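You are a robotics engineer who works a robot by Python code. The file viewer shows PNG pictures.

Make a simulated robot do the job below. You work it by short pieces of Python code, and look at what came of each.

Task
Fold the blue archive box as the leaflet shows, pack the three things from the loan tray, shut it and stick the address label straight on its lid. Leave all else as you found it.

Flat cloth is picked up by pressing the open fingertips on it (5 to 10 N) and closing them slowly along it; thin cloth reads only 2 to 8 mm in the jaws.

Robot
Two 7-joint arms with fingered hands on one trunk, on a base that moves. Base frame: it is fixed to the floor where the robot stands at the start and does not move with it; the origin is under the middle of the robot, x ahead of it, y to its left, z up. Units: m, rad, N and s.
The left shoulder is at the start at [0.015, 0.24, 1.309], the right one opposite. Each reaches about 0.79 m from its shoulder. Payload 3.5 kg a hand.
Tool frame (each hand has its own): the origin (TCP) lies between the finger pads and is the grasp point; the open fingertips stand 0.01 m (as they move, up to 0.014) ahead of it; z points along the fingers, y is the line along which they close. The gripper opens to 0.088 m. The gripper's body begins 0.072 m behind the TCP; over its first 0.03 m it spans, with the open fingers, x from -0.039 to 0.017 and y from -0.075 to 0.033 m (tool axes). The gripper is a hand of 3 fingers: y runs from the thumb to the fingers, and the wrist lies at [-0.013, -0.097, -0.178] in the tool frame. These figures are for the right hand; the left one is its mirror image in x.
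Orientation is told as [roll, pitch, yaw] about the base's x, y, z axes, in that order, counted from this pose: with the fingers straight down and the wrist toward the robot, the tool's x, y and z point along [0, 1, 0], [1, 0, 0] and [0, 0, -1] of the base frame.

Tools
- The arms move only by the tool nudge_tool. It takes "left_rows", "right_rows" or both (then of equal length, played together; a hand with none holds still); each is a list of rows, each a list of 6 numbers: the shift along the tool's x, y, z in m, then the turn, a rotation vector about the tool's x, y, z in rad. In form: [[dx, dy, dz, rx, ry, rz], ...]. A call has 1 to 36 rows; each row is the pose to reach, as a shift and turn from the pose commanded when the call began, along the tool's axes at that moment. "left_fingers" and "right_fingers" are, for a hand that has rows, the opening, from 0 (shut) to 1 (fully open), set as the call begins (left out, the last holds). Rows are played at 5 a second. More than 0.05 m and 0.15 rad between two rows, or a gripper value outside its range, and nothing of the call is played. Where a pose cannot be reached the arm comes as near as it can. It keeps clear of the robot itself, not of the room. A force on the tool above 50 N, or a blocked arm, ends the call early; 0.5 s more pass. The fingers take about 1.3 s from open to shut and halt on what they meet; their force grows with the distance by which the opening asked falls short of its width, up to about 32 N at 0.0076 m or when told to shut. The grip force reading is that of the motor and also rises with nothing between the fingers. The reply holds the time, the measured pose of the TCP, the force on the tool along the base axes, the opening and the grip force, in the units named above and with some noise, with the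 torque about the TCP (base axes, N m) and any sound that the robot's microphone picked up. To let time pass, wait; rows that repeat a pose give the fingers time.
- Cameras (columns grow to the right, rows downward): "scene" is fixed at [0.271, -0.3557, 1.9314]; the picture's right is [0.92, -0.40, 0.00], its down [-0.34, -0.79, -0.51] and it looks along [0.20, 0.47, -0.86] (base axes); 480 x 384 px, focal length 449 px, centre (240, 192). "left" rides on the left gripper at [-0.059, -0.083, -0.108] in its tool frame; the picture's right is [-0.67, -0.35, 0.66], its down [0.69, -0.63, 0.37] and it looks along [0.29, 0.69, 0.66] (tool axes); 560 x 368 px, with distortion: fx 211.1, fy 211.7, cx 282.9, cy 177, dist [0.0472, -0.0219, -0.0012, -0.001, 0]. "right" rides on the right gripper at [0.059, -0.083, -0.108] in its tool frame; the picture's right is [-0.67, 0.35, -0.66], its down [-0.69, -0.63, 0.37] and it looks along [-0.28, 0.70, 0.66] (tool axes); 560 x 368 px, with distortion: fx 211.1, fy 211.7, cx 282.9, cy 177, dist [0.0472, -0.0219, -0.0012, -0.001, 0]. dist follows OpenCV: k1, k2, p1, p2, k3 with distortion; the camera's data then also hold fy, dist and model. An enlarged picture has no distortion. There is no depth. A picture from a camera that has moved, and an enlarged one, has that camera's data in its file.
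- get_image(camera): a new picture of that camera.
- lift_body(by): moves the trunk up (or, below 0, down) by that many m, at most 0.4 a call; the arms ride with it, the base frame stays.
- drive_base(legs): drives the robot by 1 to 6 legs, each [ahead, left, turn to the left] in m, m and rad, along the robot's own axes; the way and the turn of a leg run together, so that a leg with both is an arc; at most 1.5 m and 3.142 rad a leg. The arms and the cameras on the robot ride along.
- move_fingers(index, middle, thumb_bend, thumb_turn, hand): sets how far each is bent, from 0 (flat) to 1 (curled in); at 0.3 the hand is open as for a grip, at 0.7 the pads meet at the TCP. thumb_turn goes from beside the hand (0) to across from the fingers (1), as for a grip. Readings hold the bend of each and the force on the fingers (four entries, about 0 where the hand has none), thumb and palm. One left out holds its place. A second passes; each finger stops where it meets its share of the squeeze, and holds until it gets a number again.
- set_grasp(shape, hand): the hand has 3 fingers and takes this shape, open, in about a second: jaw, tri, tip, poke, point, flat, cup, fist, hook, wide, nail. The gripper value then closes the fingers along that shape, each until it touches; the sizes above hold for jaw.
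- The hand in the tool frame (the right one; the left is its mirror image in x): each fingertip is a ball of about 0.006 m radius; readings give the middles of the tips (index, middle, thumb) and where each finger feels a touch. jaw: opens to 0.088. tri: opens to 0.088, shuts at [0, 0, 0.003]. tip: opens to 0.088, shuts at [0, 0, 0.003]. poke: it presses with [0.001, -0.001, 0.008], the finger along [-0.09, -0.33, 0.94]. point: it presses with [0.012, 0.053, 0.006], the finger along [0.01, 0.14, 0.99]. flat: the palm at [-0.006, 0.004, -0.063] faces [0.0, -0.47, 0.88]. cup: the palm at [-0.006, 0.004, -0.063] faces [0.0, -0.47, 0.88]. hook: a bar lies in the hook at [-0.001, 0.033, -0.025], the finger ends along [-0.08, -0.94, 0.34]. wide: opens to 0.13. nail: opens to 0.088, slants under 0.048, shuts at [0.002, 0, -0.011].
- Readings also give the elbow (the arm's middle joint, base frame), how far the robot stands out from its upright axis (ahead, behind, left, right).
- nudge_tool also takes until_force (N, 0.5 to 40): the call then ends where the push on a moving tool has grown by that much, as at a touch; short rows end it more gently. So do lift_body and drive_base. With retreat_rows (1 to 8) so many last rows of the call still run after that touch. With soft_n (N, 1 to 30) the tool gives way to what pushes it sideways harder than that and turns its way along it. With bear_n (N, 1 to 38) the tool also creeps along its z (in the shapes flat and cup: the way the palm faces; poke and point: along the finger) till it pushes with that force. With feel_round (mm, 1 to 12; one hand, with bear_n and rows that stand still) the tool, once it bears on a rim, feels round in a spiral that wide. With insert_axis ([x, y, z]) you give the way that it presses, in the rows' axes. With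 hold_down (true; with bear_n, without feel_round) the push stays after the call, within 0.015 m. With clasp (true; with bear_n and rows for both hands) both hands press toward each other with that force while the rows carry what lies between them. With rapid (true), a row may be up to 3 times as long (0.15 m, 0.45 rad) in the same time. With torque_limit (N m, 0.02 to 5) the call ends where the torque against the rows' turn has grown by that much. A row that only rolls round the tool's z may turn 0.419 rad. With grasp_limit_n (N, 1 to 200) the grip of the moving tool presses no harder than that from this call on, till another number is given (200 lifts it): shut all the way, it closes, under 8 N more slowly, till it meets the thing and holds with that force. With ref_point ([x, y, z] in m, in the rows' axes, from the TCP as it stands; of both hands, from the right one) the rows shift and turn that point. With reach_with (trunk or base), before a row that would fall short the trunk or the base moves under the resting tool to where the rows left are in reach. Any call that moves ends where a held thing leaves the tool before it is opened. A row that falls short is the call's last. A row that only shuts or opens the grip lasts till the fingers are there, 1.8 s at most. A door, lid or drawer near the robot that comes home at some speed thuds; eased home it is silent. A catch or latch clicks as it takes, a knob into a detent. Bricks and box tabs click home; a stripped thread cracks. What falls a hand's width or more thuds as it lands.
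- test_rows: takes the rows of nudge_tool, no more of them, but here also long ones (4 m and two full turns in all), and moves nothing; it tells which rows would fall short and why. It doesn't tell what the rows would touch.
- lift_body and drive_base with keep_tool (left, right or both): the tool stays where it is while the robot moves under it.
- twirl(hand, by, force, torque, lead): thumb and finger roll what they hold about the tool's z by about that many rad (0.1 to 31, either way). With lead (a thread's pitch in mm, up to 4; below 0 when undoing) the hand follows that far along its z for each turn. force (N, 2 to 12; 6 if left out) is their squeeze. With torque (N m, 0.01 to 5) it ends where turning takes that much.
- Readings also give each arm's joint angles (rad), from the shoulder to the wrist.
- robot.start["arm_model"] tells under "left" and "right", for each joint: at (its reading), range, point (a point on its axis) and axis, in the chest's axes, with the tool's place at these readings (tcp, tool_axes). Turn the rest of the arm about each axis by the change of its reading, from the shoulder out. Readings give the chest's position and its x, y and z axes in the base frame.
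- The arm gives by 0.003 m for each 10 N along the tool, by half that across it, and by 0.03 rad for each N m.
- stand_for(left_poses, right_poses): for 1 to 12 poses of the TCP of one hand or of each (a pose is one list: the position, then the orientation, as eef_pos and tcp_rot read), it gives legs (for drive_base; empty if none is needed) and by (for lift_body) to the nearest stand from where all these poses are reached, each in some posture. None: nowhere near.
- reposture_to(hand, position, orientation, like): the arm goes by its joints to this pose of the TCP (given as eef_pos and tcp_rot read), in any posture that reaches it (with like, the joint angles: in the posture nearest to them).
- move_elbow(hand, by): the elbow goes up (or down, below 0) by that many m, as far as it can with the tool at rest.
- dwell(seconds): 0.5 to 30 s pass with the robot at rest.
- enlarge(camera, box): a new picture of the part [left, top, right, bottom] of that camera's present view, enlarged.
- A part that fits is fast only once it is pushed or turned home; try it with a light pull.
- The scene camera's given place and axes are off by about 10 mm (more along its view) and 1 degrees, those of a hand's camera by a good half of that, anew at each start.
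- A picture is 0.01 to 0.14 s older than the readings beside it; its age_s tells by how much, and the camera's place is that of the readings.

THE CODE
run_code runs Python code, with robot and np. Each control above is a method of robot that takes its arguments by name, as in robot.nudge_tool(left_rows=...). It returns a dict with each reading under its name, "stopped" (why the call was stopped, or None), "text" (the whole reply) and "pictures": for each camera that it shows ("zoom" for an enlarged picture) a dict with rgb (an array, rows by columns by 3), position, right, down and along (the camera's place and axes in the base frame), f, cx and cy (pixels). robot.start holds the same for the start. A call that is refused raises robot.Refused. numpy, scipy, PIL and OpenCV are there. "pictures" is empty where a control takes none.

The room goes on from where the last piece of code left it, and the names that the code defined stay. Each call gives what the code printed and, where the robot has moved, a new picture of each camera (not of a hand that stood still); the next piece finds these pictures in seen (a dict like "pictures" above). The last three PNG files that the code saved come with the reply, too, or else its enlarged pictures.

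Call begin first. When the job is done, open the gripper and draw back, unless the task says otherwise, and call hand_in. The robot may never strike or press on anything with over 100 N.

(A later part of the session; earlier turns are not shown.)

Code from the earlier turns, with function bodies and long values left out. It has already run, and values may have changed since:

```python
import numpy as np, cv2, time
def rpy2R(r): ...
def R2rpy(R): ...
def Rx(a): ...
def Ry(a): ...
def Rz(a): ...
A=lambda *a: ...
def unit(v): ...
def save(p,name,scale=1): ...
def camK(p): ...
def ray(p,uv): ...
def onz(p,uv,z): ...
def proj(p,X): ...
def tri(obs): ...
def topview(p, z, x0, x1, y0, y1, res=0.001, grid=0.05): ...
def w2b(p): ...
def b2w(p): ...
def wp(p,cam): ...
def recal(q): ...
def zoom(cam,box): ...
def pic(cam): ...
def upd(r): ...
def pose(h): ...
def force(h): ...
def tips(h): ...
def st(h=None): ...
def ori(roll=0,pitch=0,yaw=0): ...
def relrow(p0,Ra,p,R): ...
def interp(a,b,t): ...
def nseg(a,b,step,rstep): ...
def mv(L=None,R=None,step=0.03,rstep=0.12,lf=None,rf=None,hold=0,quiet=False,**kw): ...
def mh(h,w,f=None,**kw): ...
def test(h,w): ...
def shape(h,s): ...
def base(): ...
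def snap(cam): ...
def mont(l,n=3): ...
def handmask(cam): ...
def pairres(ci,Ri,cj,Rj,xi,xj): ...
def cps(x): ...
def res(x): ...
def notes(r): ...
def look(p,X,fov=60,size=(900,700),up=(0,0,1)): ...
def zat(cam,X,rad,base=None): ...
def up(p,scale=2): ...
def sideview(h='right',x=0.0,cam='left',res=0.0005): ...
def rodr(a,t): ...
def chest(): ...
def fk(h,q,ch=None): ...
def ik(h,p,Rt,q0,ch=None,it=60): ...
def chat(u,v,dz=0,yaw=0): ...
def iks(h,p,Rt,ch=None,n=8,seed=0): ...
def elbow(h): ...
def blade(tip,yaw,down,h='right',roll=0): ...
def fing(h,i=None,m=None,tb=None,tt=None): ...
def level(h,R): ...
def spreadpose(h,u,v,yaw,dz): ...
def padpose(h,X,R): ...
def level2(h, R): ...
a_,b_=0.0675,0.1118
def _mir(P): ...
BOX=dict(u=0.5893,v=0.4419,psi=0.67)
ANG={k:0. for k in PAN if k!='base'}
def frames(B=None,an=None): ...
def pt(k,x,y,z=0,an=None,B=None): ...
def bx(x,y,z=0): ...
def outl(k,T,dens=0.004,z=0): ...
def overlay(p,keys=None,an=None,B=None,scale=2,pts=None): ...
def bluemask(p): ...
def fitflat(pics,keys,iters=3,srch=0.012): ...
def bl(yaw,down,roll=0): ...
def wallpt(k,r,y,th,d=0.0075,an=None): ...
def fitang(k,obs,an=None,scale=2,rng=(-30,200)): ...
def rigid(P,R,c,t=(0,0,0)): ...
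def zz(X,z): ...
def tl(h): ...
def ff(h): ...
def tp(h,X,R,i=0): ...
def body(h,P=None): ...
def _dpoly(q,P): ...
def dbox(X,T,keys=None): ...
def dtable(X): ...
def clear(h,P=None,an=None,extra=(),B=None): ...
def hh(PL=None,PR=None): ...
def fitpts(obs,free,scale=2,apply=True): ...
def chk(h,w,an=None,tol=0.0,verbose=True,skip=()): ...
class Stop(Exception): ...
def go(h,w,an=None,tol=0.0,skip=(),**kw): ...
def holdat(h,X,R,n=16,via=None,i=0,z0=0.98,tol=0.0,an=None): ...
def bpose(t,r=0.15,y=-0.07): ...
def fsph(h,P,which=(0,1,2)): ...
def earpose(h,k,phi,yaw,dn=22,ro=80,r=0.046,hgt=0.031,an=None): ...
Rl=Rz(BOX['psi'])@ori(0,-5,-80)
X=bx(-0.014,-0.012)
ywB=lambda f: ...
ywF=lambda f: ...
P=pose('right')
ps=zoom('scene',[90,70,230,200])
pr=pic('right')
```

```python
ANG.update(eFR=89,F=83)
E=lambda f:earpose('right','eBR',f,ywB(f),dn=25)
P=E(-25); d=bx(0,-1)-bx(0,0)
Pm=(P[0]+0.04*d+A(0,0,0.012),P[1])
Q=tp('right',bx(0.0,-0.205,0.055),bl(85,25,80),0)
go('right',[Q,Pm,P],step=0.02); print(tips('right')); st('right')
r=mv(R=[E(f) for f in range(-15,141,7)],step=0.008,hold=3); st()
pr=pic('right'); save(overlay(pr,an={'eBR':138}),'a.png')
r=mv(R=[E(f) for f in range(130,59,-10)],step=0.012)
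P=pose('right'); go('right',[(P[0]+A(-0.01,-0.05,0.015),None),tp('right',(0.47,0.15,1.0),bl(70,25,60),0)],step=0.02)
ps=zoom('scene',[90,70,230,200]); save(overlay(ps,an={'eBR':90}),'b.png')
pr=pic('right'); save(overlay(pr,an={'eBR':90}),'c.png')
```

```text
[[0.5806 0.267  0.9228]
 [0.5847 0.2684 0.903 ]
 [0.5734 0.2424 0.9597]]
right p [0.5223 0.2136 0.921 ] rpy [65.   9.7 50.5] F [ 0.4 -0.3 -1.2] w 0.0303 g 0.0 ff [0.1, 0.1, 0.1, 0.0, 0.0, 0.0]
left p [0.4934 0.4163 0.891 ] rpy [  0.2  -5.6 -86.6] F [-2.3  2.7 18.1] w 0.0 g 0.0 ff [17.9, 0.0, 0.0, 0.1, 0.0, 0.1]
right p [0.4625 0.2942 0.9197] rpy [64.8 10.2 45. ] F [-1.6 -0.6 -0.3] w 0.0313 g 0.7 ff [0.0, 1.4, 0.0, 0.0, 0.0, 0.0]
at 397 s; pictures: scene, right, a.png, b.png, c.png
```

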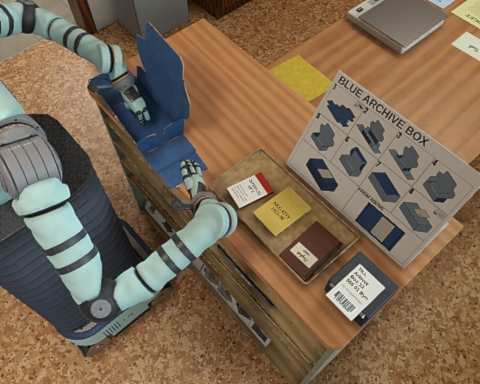

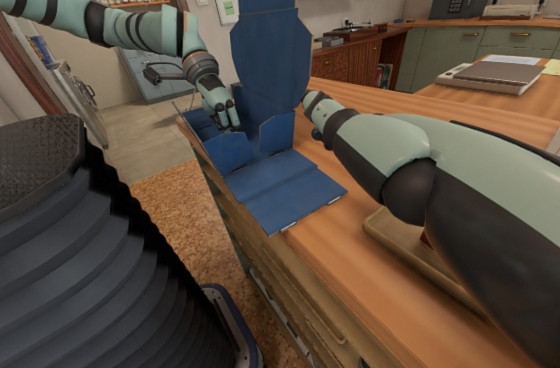

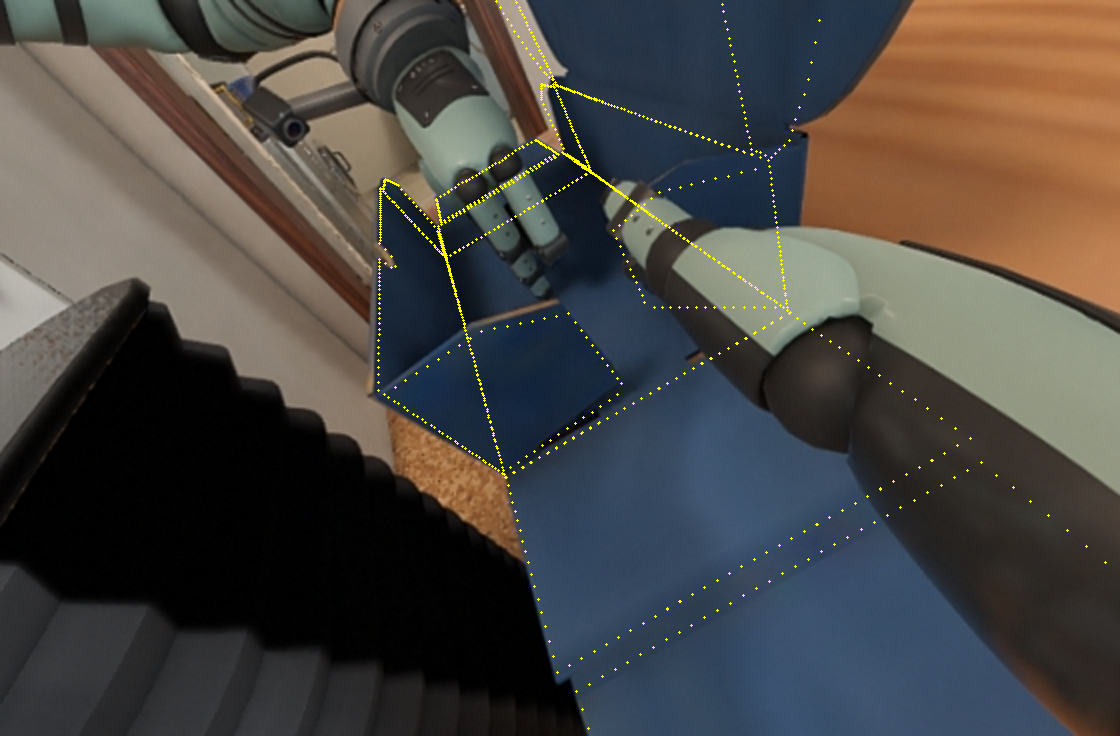

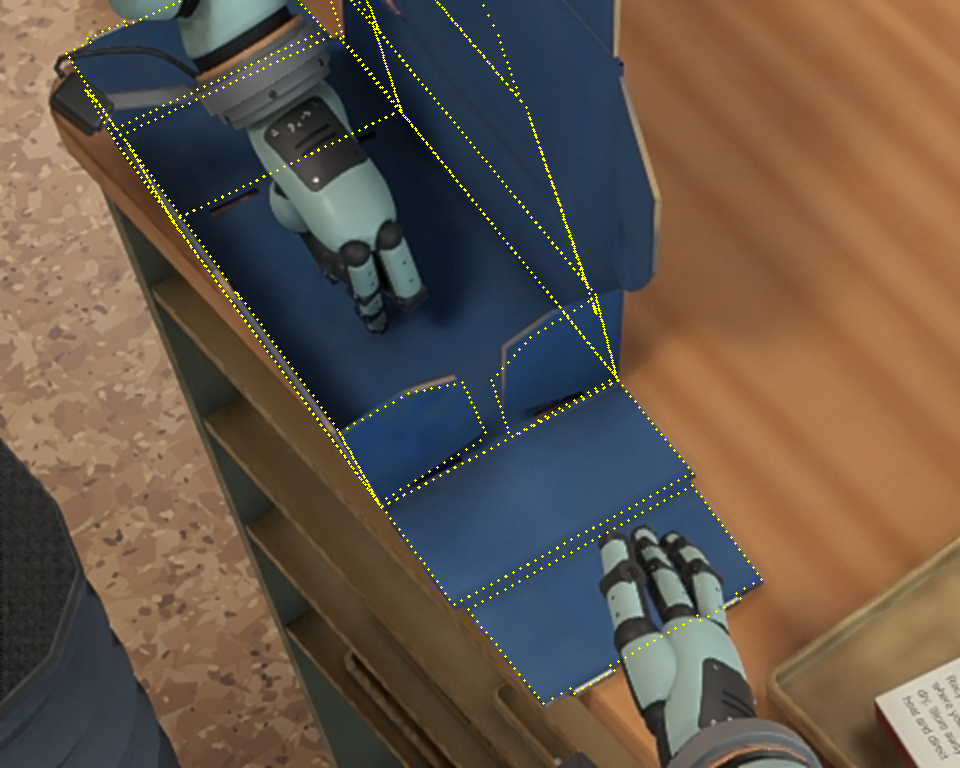

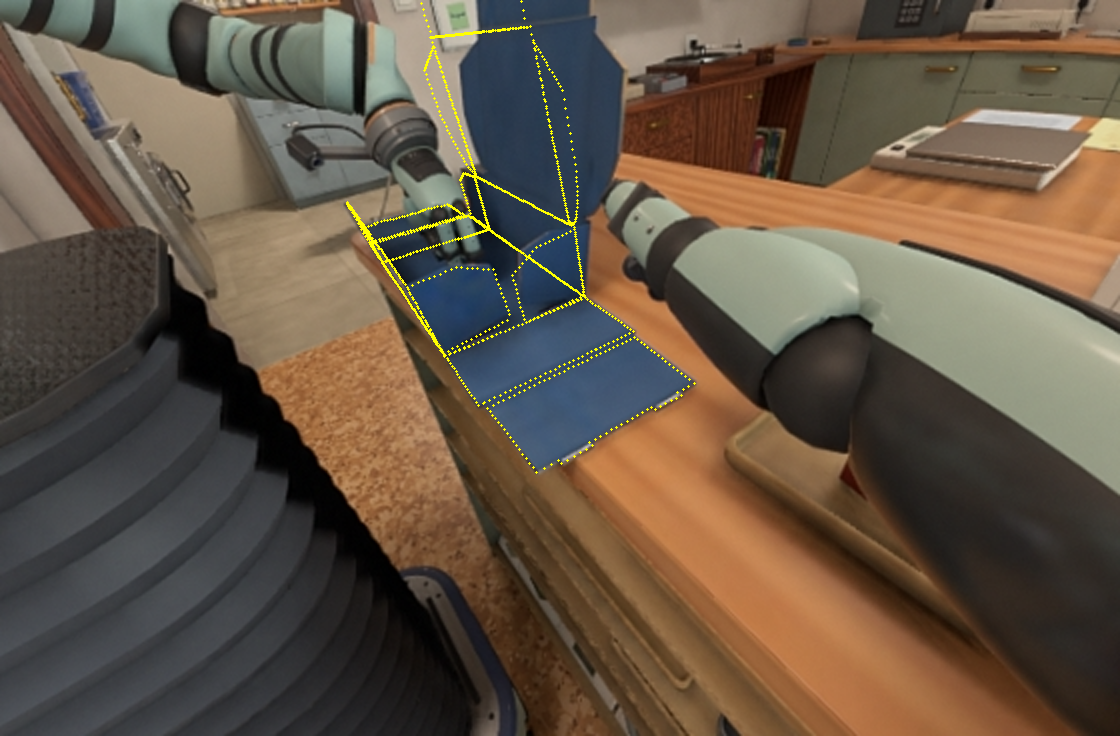

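```python
ANG.update(eBR=93,B=81,lid=0)
p,R=pose('left'); go('left',[(p+A(0,0,0.02),None),(p+A(0,0.02,0.11),None),tp('left',bx(-0.02,0.26,0.11),bl(-70,30,-50),0)],step=0.025)
shape('left','flat'); print(fing('left',0.05,0.05))
shape('right','poke')
Rr=Rz(BOX['psi'])@ori(0,-5,82); X=bx(-0.012,0.012)
print(clear('right',tp('right',zz(X,0.888),Rr)))
holdat('right',X,Rr,n=18,z0=1.0,via=tp('right',zz(bx(-0.02,-0.15),1.02),Rr))
ps=zoom('scene',[70,20,250,190]); pl=pic('left'); pr=pic('right'); fitflat([ps,pr,pl],['oL','iL','oR','iR'],srch=0.008)
save(overlay(pl),'a.png'); save(overlay(pr),'b.png')
PR=pose('right')
for k,yw in (('eFL',ywF),('eBL',ywB)):
    W=[earpose('left',k,f,yw(f)) for f in (-25,0,30,60,90,120,140)]
    print(k,test('left',W)[:250])
    for f,P in zip((-25,0,30,60,90,120,140),W): print('  ',f,clear('left',P,{k:max(f,0)},extra=[e for e in fsph('left',P) if e[0] not in('f0_1.0','f1_1.0')])[:2],hh(P,PR))
```

```text
left off target by 0.0043 m 0.5 deg
[[-0.0095  0.0769 -0.0156]
 [ 0.0092  0.0842 -0.0112]
 [-0.0352  0.047  -0.0403]]
[(0.022, 'cam', 'F'), (0.024, 'wrist0', 'eFR'), (0.028, 'flange', 'eFR')]
   right off target by 0.0051 m 0.4 deg
right p [0.4908 0.425  0.8922] rpy [-0.1 -5.6 76. ] F [ 0.3  3.8 16.1] w 0.0001 g 0.1 ff [16.5, 0.1, 0.0, 0.0, 0.0, 0.1]
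  tip [0.4885 0.4262 0.8892]
fit {'u': 0.5046, 'v': 0.4215, 'psi': -6.29} 121 grow 0.0002 med 0.0005
eFL every row is in reach
left fingertips at the last pose, as now bent (base frame): [[0.293, 0.63, 0.926], [0.298, 0.63, 0.906], [0.276, 0.652, 0.963]]
   -25 [(0.027, 'f1_0.7', 'eFL'), (0.029, 'f0_0.7', 'eFL')] (0.199, 'knI', 'knI')
   0 [(0.009, 'f1_0.7', 'eFL'), (0.01, 'f0_0.7', 'eFL')] (0.197, 'knI', 'knI')
   30 [(0.016, 'f0_0.7', 'eFL'), (0.016, 'f1_0.7', 'eFL')] (0.186, 'knI', 'knI')
   60 [(0.019, 'f0_0.7', 'eFL'), (0.021, 'f1_0.7', 'eFL')] (0.167, 'knI', 'knI')
   90 [(0.019, 'f0_0.7', 'eFL'), (0.021, 'f1_0.7', 'eFL')] (0.144, 'knI', 'knI')
   120 [(0.015, 'f0_0.7', 'eFL'), (0.018, 'f1_0.7', 'eFL')] (0.122, 'knI', 'knI')
   140 [(0.01, 'f0_0.7', 'eFL'), (0.013, 'f1_0.7', 'eFL')] (0.11, 'knI', 'knI')
eBL every row is in reach
left fingertips at the last pose, as now bent (base frame): [[0.365, 0.646, 0.927], [0.369, 0.645, 0.907], [0.353, 0.671, 0.964]]
   -25 [(0.017, 'f0_0.7', 'eBL'), (0.019, 'f1_0.7', 'table')] (0.206, 'knI', 'knM')
   0 [(0.0, 'f0_0.7', 'eBL'), (0.007, 'f1_0.7', 'eBL')] (0.205, 'knI', 'knM')
   30 [(0.009, 'f0_0.7', 'eBL'), (0.016, 'f1_0.7', 'eBL')] (0.193, 'knI', 'knM')
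   60 [(0.017, 'f0_0.7', 'eBL'), (0.021, 'f1_0.7', 'eBL')] (0.174, 'knI', 'knM')
   90 [(0.02, 'f0_0.7', 'eBL'), (0.021, 'f1_0.7', 'eBL')] (0.15, 'knI', 'knM')
   120 [(0.015, 'f1_0.7', 'eBL'), (0.019, 'f0_0.7', 'eBL')] (0.127, 'knI', 'knM')
   140 [(0.01, 'f1_0.7', 'eBL'), (0.015, 'f0_0.7', 'eBL')] (0.116, 'knI', 'knM')
at 414 s; pictures: scene, right, left, a.png, b.png
```

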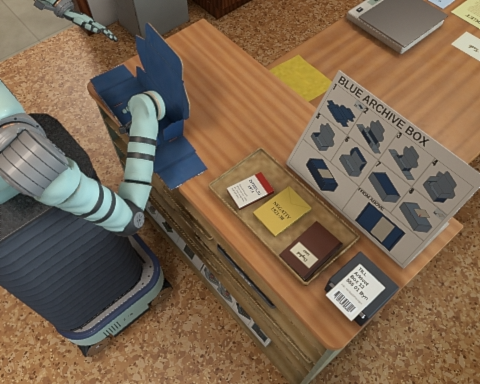

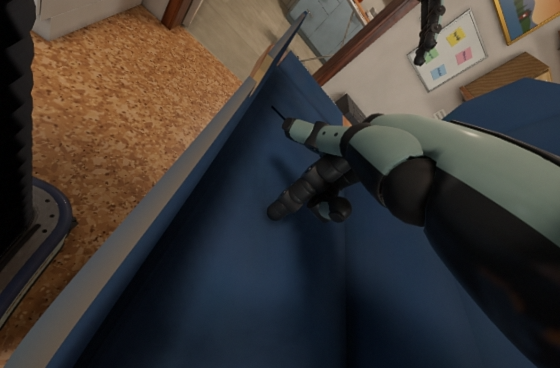

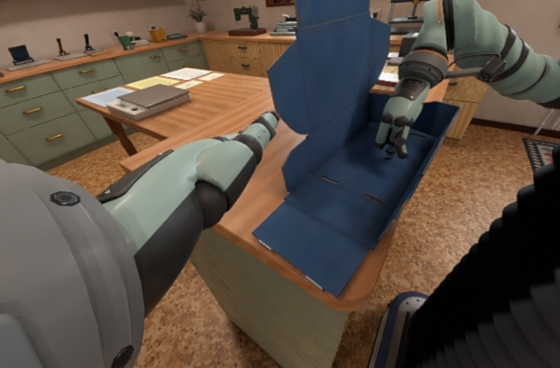

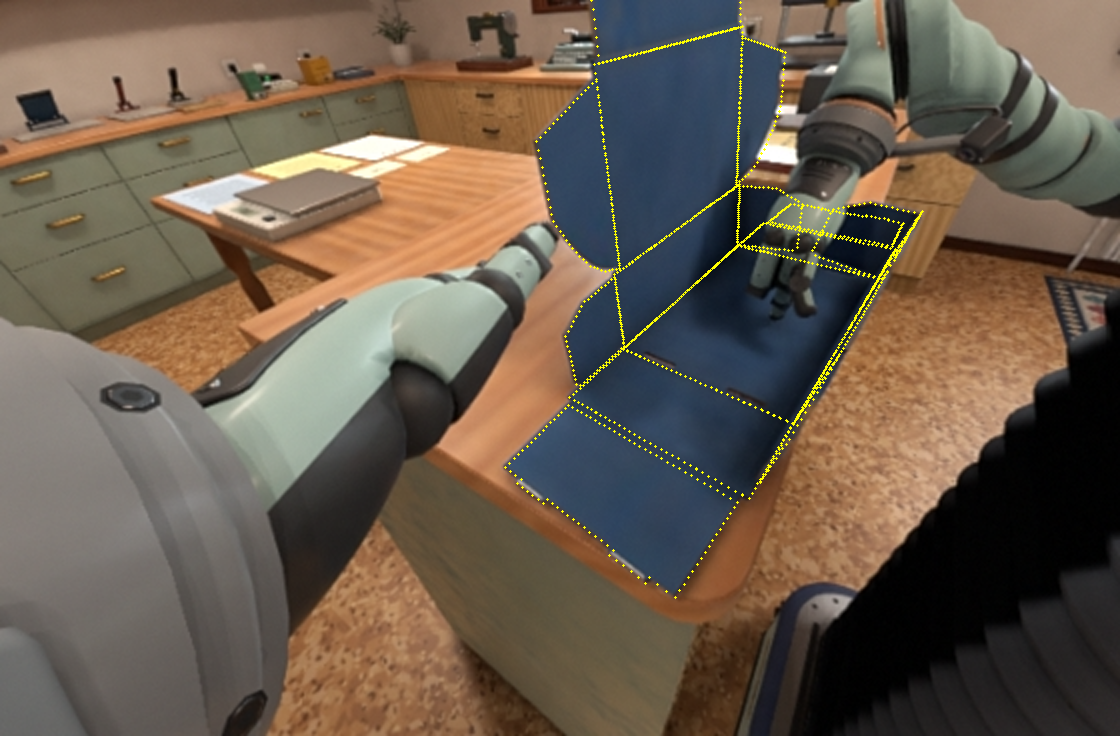

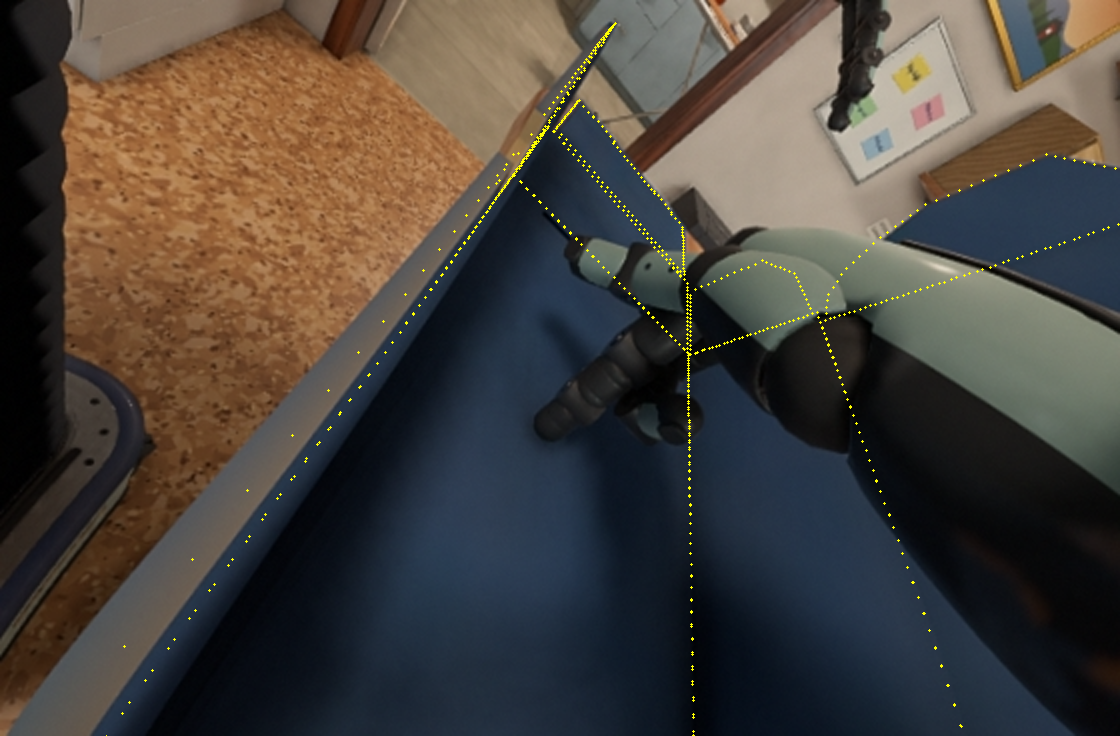

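```python
print(tl('right'))
E=lambda f:earpose('left','eFL',f,ywF(f),an={'F':np.interp(f,[0,40,100,140],[83,90,88,82])})
P=E(-25); d=bx(0,1)-bx(0,0)
go('left',[tp('left',bx(-0.06,0.23,0.07),bl(-65,22,-80),0),(P[0]+0.04*d+A(0,0,0.01),P[1]),P],step=0.025); print(tips('left'))
r=mv(L=[E(f) for f in range(-15,141,7)],step=0.008,hold=3); st()
r=mv(L=[E(f) for f in range(130,59,-10)],step=0.012)
P=pose('left'); go('left',[(P[0]+0.05*d+A(0,0,0.015),None)],step=0.02)
ANG['eFL']=90
pl=pic('left'); save(overlay(pl),'a.png')
ywB2=lambda f:np.interp(f,[0,140],[107,98])
E=lambda f:earpose('left','eBL',f,ywB2(f),dn=24,an={'B':np.interp(f,[0,40,100,140],[81,90,88,82])})
P=E(-25)
go('left',[tp('left',bx(0.03,0.21,0.055),bl(-95,24,-80),0),(P[0]+0.045*d+A(0,0,0.01),P[1]),P],step=0.02); print(tips('left'))
r=mv(L=[E(f) for f in range(-15,141,7)],step=0.008,hold=3); st()
r=mv(L=[E(f) for f in range(130,59,-10)],step=0.012)
P=pose('left'); go('left',[(P[0]+0.05*d+A(-0.01,0,0.015),None),tp('left',bx(-0.02,0.23,0.12),bl(-80,35,-50),0)],step=0.02)
ANG['eBL']=90
pl=pic('left'); save(overlay(pl),'b.png'); pr=pic('right'); save(overlay(pr),'c.png')
```

```text
[[ 0.0026  0.0003  0.003 ]
 [-0.0077 -0.0037 -0.0382]
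 [ 0.0298  0.034  -0.0259]]
   left off target by 0.0036 m 0.3 deg
[[0.4246 0.5792 0.9188]
 [0.43   0.5805 0.899 ]
 [0.4059 0.6002 0.9559]]
left p [0.4097 0.5541 0.9232] rpy [-67.3   7.6 -44.3] F [0.8 0.4 0.8] w 0.0313 g 0.7 ff [0.0, 1.8, 0.1, 0.0, 0.0, 0.0]
right p [0.4896 0.4244 0.8922] rpy [ 0.  -5.3 76.1] F [-4.6  0.6 14.5] w 0.0001 g 0.0 ff [14.7, 0.1, 0.0, 0.1, 0.0, 0.0]
   left off target by 0.0039 m 0.4 deg
[[0.6129 0.5594 0.9207]
 [0.618  0.557  0.8999]
 [0.6145 0.5862 0.9583]]
left p [0.4974 0.5571 0.9243] rpy [-66.1   9.6 -57.2] F [-0.6  2.9  0.8] w 0.0318 g 1.2 ff [1.7, 0.0, 0.0, 0.0, 0.0, 0.0]
right p [0.4917 0.4253 0.8886] rpy [-0.2 -5.1 76. ] F [ 0.5  2.7 11.1] w 0.0001 g 0.1 ff [10.2, 0.0, 0.0, 0.0, 0.1, 0.0]
at 442 s; pictures: scene, right, left, a.png, b.png, c.png
```

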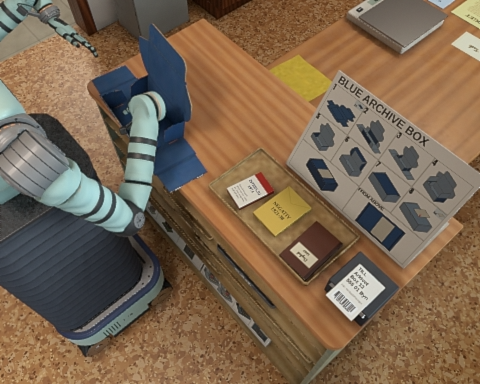

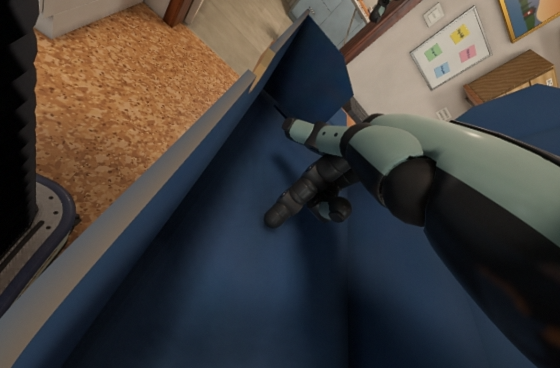

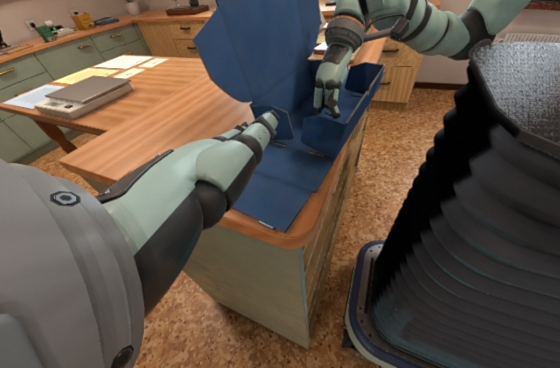

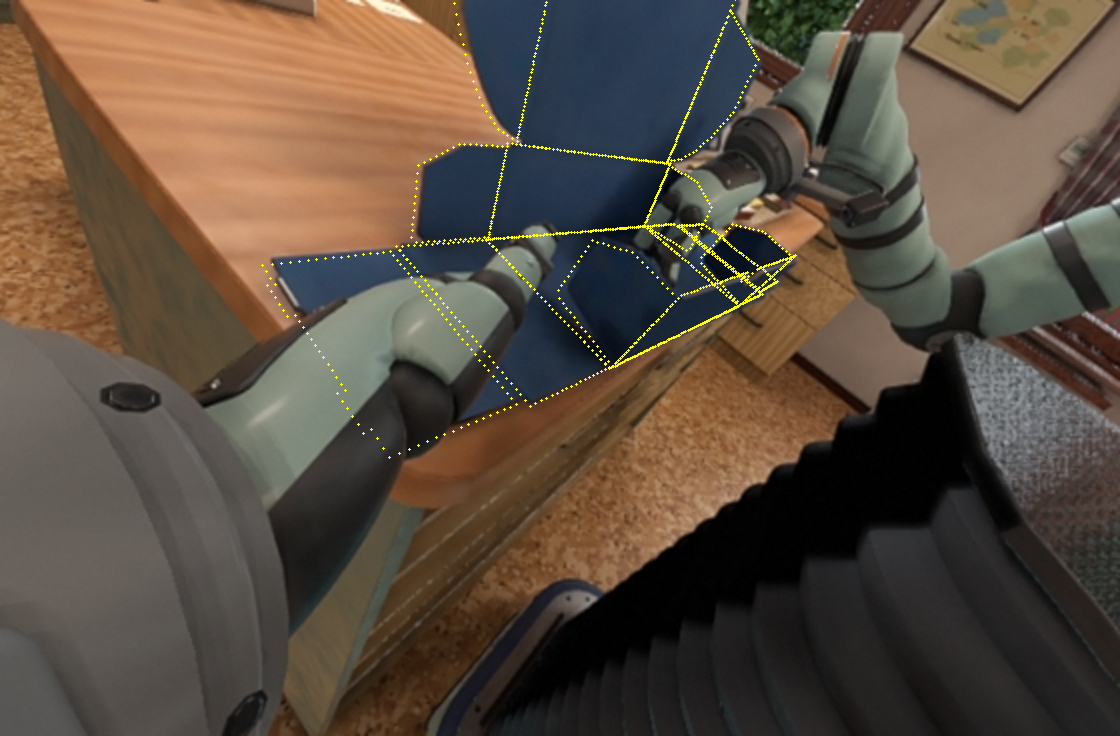

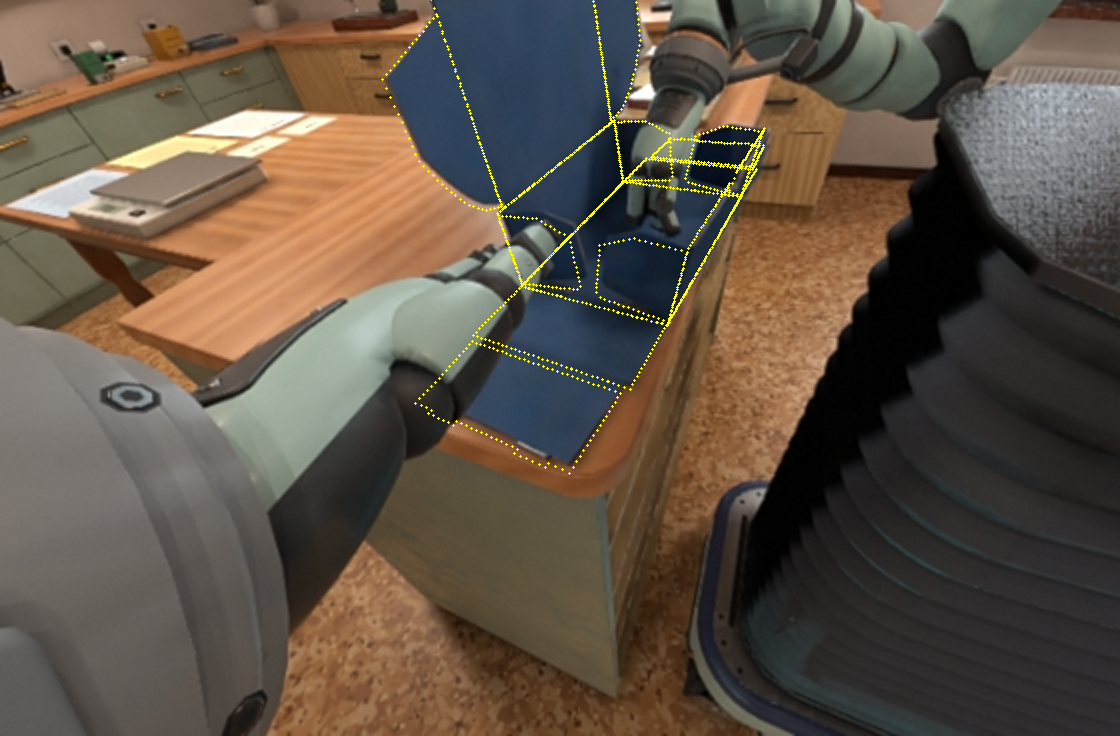

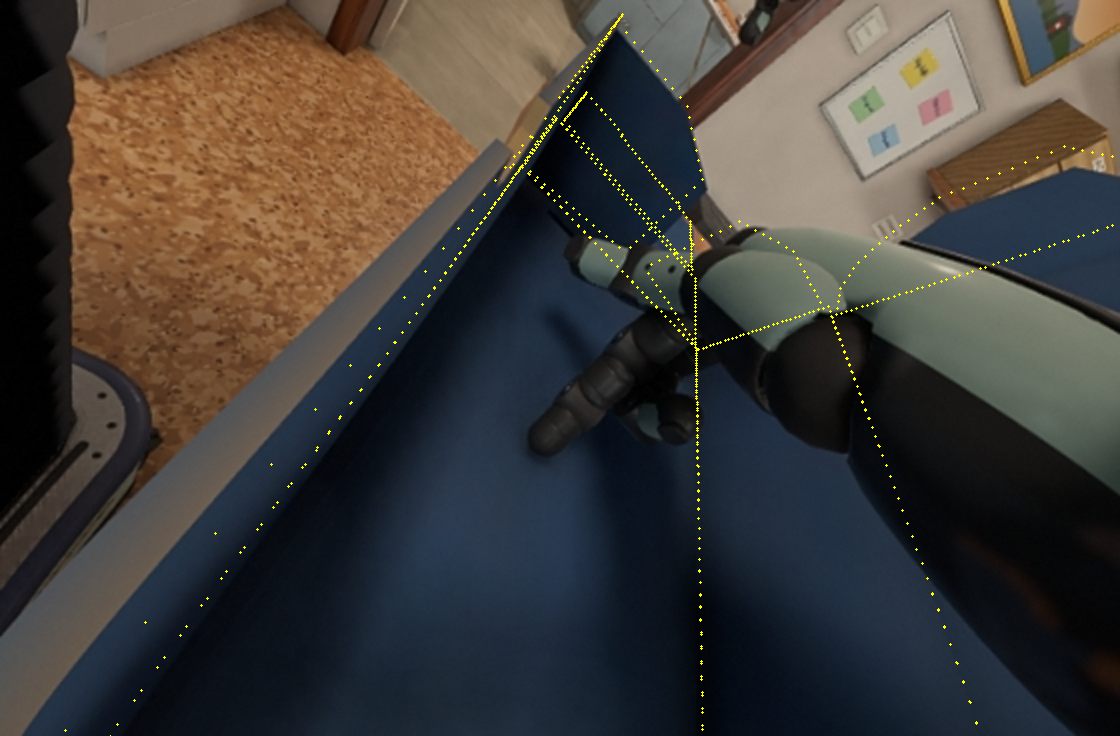

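```python
p,R=pose('right'); go('right',[(p+A(0,0,0.02),None),(p+A(0,-0.01,0.11),None),((0.46,0.17,1.03),ori(0,-10,60))],step=0.025)
shape('right','jaw'); shape('left','jaw')
go('left',[((0.47,0.66,1.03),ori(0,-5,-60))],step=0.025)
ps=zoom('scene',[70,20,250,190]); pl=pic('left'); pr=pic('right'); fitflat([ps,pr,pl],['oL','iL','oR','iR'],srch=0.012)
ps2=zoom('scene',[85,60,215,195]); save(overlay(ps2),'a.png'); save(overlay(zat('left',bx(0,0.1,0.03),0.16)),'b.png'); save(overlay(zat('right',bx(0,-0.12,0.03),0.17)),'c.png'); print(tl('right'),tl('left'))
```

```text
right off target by 0.0059 m 0.3 deg
fit {'u': 0.503, 'v': 0.4157, 'psi': -7.1307} 156 grow -0.0001 med 0.0004
[[-0.0023  0.0514  0.0007]
 [-0.0113  0.0497  0.0024]
 [ 0.0105  0.0369 -0.0354]] [[-0.0049  0.0485  0.0025]
 [ 0.009   0.0509  0.0027]
 [ 0.0003 -0.0493  0.001 ]]
at 453 s; pictures: scene, right, left, a.png, b.png, c.png
```

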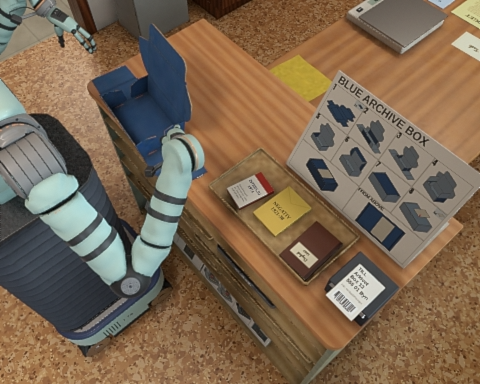

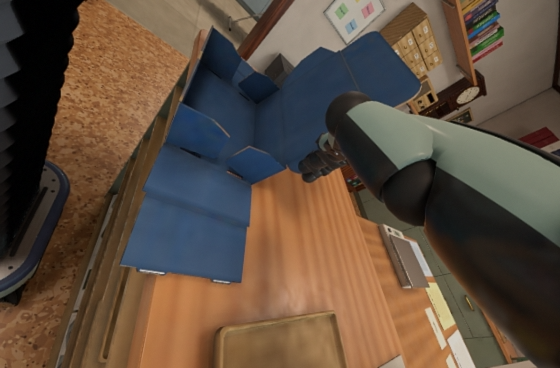

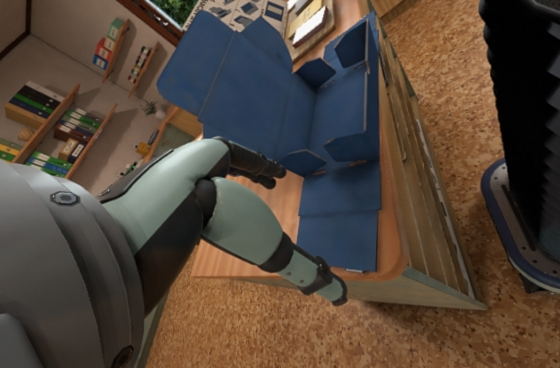

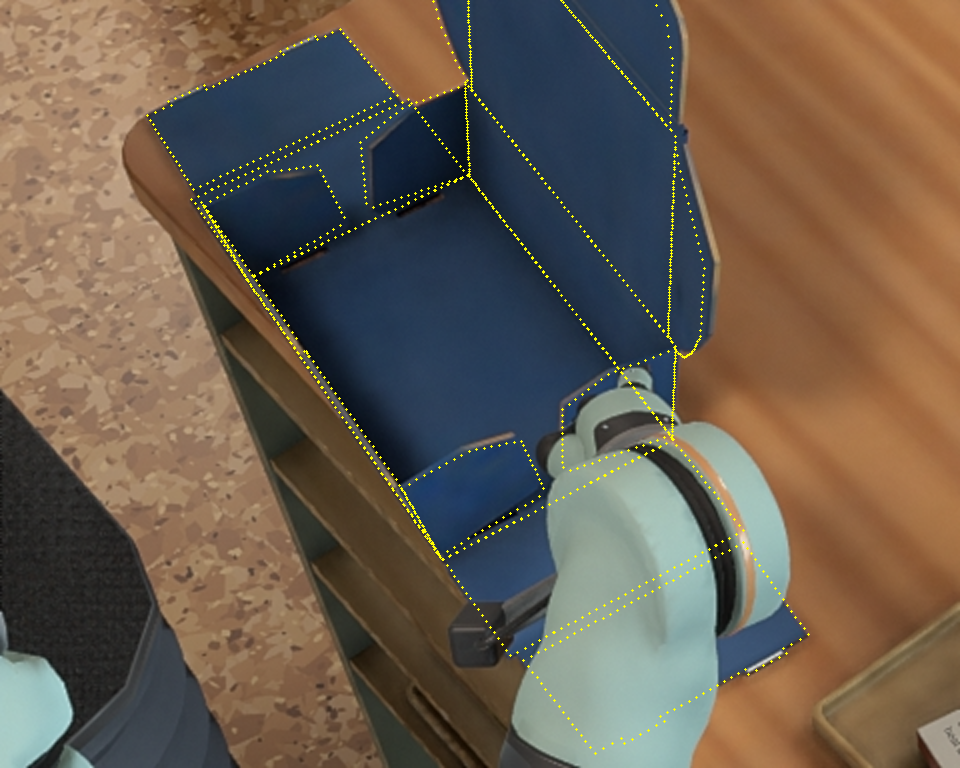

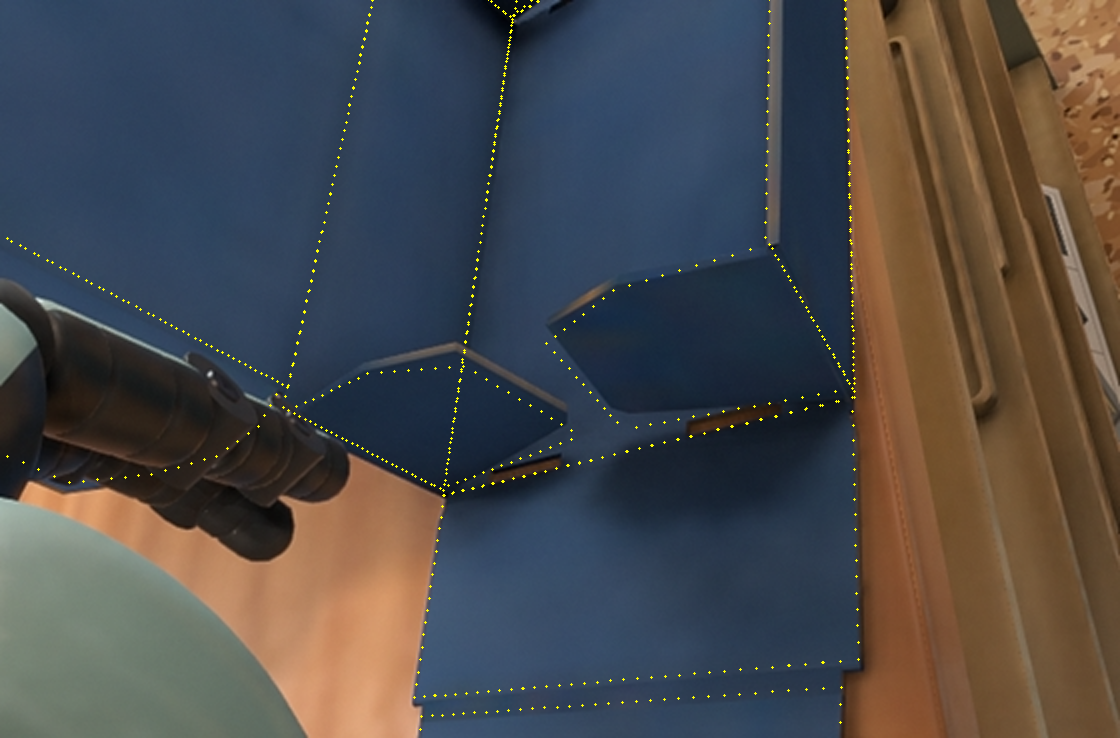

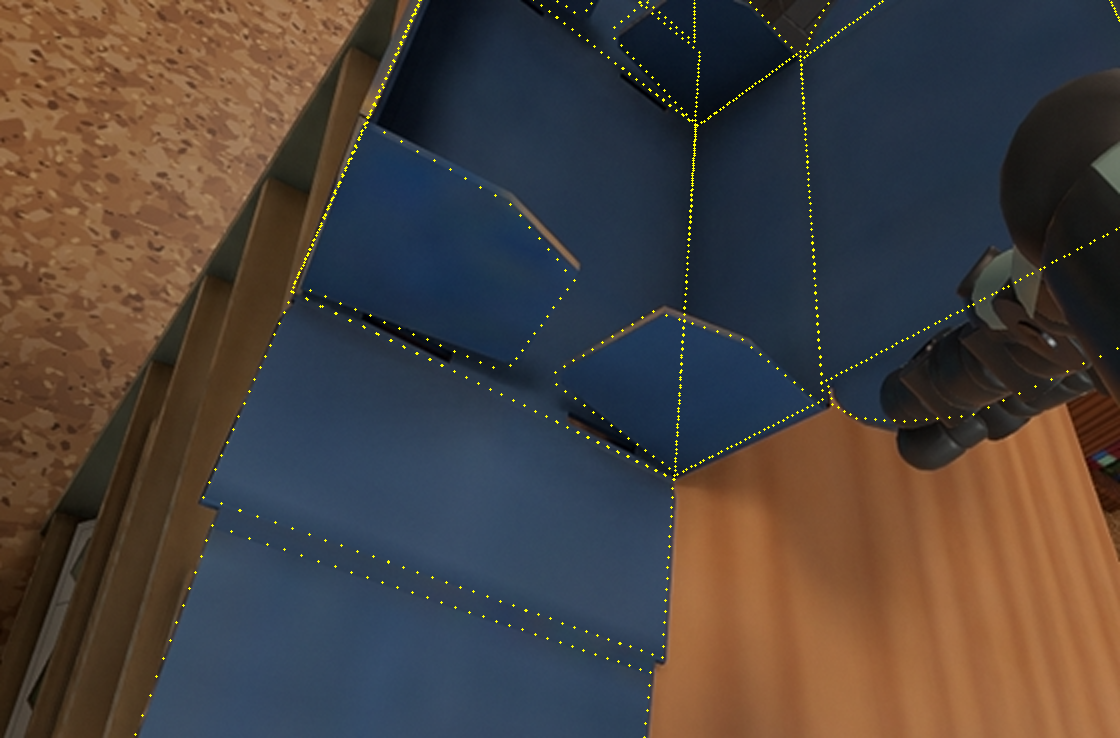

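```python
ANG.update(eFL=96,eBL=101,eFR=92,eBR=94,F=82,B=80,lid=0,dR=14)
shape('right','flat'); print(tl('right')); shape('left','poke'); print(tl('left'))
Rl=Rz(BOX['psi'])@ori(0,-3,-82); X=bx(-0.008,0.022)
print(clear('left',tp('left',zz(X,0.888),Rl)))
holdat('left',X,Rl,n=18,z0=1.0,via=tp('left',zz(bx(-0.02,0.14),1.03),Rl))
def spose(h,t,x,yaw,dn,ro=0,r=0.122,i=1):
    n='R' if h=='right' else 'L'; s=-1 if h=='right' else 1
    X=pt('o'+n,x,s*(b_+r),-0.0085,{'o'+n:t}); return tp(h,X,bl(-s*yaw+BOX['psi'],dn,-s*ro),i)
print(pt('iR',-0.061,-0.234))
WA=[(-9,-0.085,35,0),(-9,-0.05,35,0),(0,-0.05,35,0),(10,-0.048,35,0),(18,-0.03,38,2),(30,-0.02,45,6),(45,-0.012,55,10),(60,-0.008,65,14),(75,-0.008,72,18),(90,-0.008,78,22)]
W=[spose('right',*w) for w in WA]; print(test('right',[tp('right',(0.39,0.12,0.96),bl(50,15),1)]+W))
for w,P in zip(WA,W): print(w,P[0]+P[1]@tl('right')[1],clear('right',P,{'oR':max(w[0],0)},extra=[e for e in fsph('right',P) if e[0] not in('f1_1.0',)]))
```

```text
[[ 0.0093  0.0758 -0.0151]
 [-0.0085  0.0881 -0.0148]
 [ 0.04    0.0428 -0.0358]]
[[-0.0006  0.0042  0.0039]
 [ 0.0084 -0.0028 -0.0343]
 [-0.0104  0.0019 -0.0309]]
[(0.016, 'flange', 'eFL'), (0.024, 'cam', 'F'), (0.029, 'wrist0', 'eFL')]
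left p [0.4992 0.4402 0.8912] rpy [  0.   -3.6 -89. ] F [ 0.8 -1.4 18.1] w 0.0 g 0.1 ff [17.8, 0.0, 0.1, 0.0, 0.0, 0.0]
  tip [0.4974 0.441  0.8886]
[0.4134 0.191  0.8815]
every row is in reach
right fingertips at the last pose, as now bent (base frame): [[0.345, 0.425, 0.999], [0.364, 0.435, 1.003], [0.321, 0.389, 1.007]]
(-9, -0.085, 35, 0) [0.39  0.197 0.854] [(0.044, 'f0_1.0', 'iR'), (0.044, 'f1_0.7', 'iR'), (0.059, 'f0_0.7', 'iR')]
(-9, -0.05, 35, 0) [0.4247 0.1927 0.854 ] [(0.023, 'f1_0.7', 'iR'), (0.024, 'f0_1.0', 'table'), (0.034, 'f0_0.7', 'iR')]
(0, -0.05, 35, 0) [0.4244 0.1899 0.873 ] [(0.006, 'f1_0.7', 'iR'), (0.008, 'f0_1.0', 'iR'), (0.019, 'f0_0.7', 'iR')]
(10, -0.048, 35, 0) [0.4264 0.19   0.8943] [(0.006, 'f0_1.0', 'iR'), (0.007, 'f1_0.7', 'iR'), (0.018, 'f0_0.7', 'iR')]
(18, -0.03, 38, 2) [0.4446 0.1907 0.9111] [(0.004, 'f0_1.0', 'iR'), (0.007, 'f1_0.7', 'iR'), (0.009, 'f0_0.7', 'iR')]
(30, -0.02, 45, 6) [0.4556 0.1981 0.9351] [(0.002, 'f0_1.0', 'iR'), (0.009, 'f0_0.7', 'iR'), (0.009, 'f1_0.7', 'iR')]
(45, -0.012, 55, 10) [0.4658 0.2146 0.9618] [(0.002, 'f0_1.0', 'iR'), (0.013, 'f0_0.7', 'iR'), (0.014, 'f1_0.7', 'iR')]
(60, -0.008, 65, 14) [0.4727 0.2379 0.9829] [(0.003, 'f0_1.0', 'iR'), (0.018, 'f0_0.7', 'iR'), (0.018, 'f1_0.7', 'iR')]
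(75, -0.008, 72, 18) [0.4762 0.2662 0.9971] [(0.004, 'f0_1.0', 'iR'), (0.021, 'f1_0.7', 'iR'), (0.022, 'f0_0.7', 'iR')]
(90, -0.008, 78, 22) [0.4801 0.2973 1.0035] [(0.006, 'f0_1.0', 'iR'), (0.023, 'f1_0.7', 'iR'), (0.026, 'f0_0.7', 'iR')]
at 465 s; pictures: scene, right, left
```

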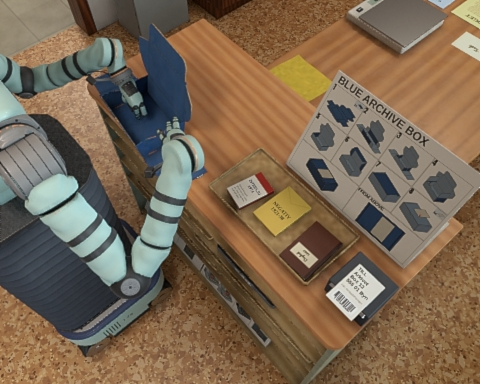

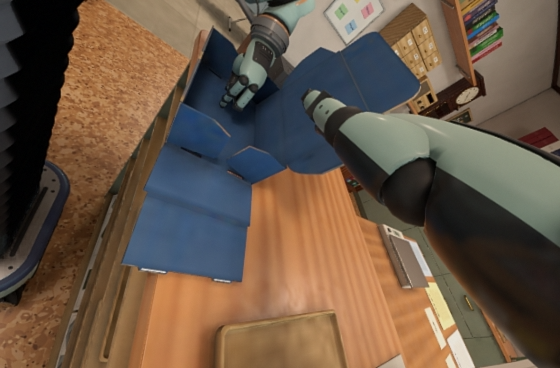

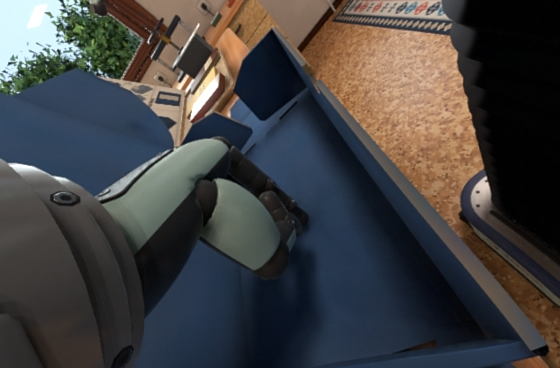

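```python
WA=[(-6,-0.09,35,0),(-6,-0.046,35,0),(0,-0.046,35,0),(10,-0.044,35,0),(18,-0.03,38,2),(30,-0.02,45,6),(45,-0.012,55,10),(60,-0.008,65,14),(70,-0.008,70,17),(80,-0.008,75,20),(90,-0.008,78,22)]
W=[spose('right',*w) for w in WA]
go('right',[tp('right',(0.46,0.13,0.99),bl(55,25),1),tp('right',(0.385,0.15,0.93),bl(45,8),1),W[0]],step=0.025); print(tips('right')[1],elbow('right'))
go('right',W[1:2],step=0.01); print(tips('right')[1])
r=mv(R=W[2:9],step=0.008,rstep=0.08,hold=1); st()
ps=zoom('scene',[85,50,235,195]); save(overlay(ps,an={'oR':65,'sR':6,'iR':5}),'a.png')
pr=pic('right'); save(overlay(pr,an={'oR':65,'sR':6,'iR':5}),'b.png'); pl=pic('left'); save(overlay(pl,an={'oR':65,'sR':6,'iR':5}),'c.png')
```

```text
[0.3862 0.1957 0.8616] [-0.0362  0.1945  0.9962]
   right off target by 0.0036 m 0.3 deg
[0.4271 0.1909 0.8571]
left p [0.4987 0.4433 0.8912] rpy [ -0.1  -3.6 -89.1] F [-1.5  4.5 19. ] w 0.0 g 0.0 ff [19.0, 0.0, 0.0, 0.1, 0.0, 0.0]
right p [0.4377 0.2007 0.9354] rpy [ -0.1 -30.   62.9] F [-0.3 -0.5 -0.8] w 0.0805 g 0.0 ff [0.0, 0.8, 0.1, 0.1, 0.0, 0.1]
at 478 s; pictures: scene, right, a.png, b.png, c.png
```

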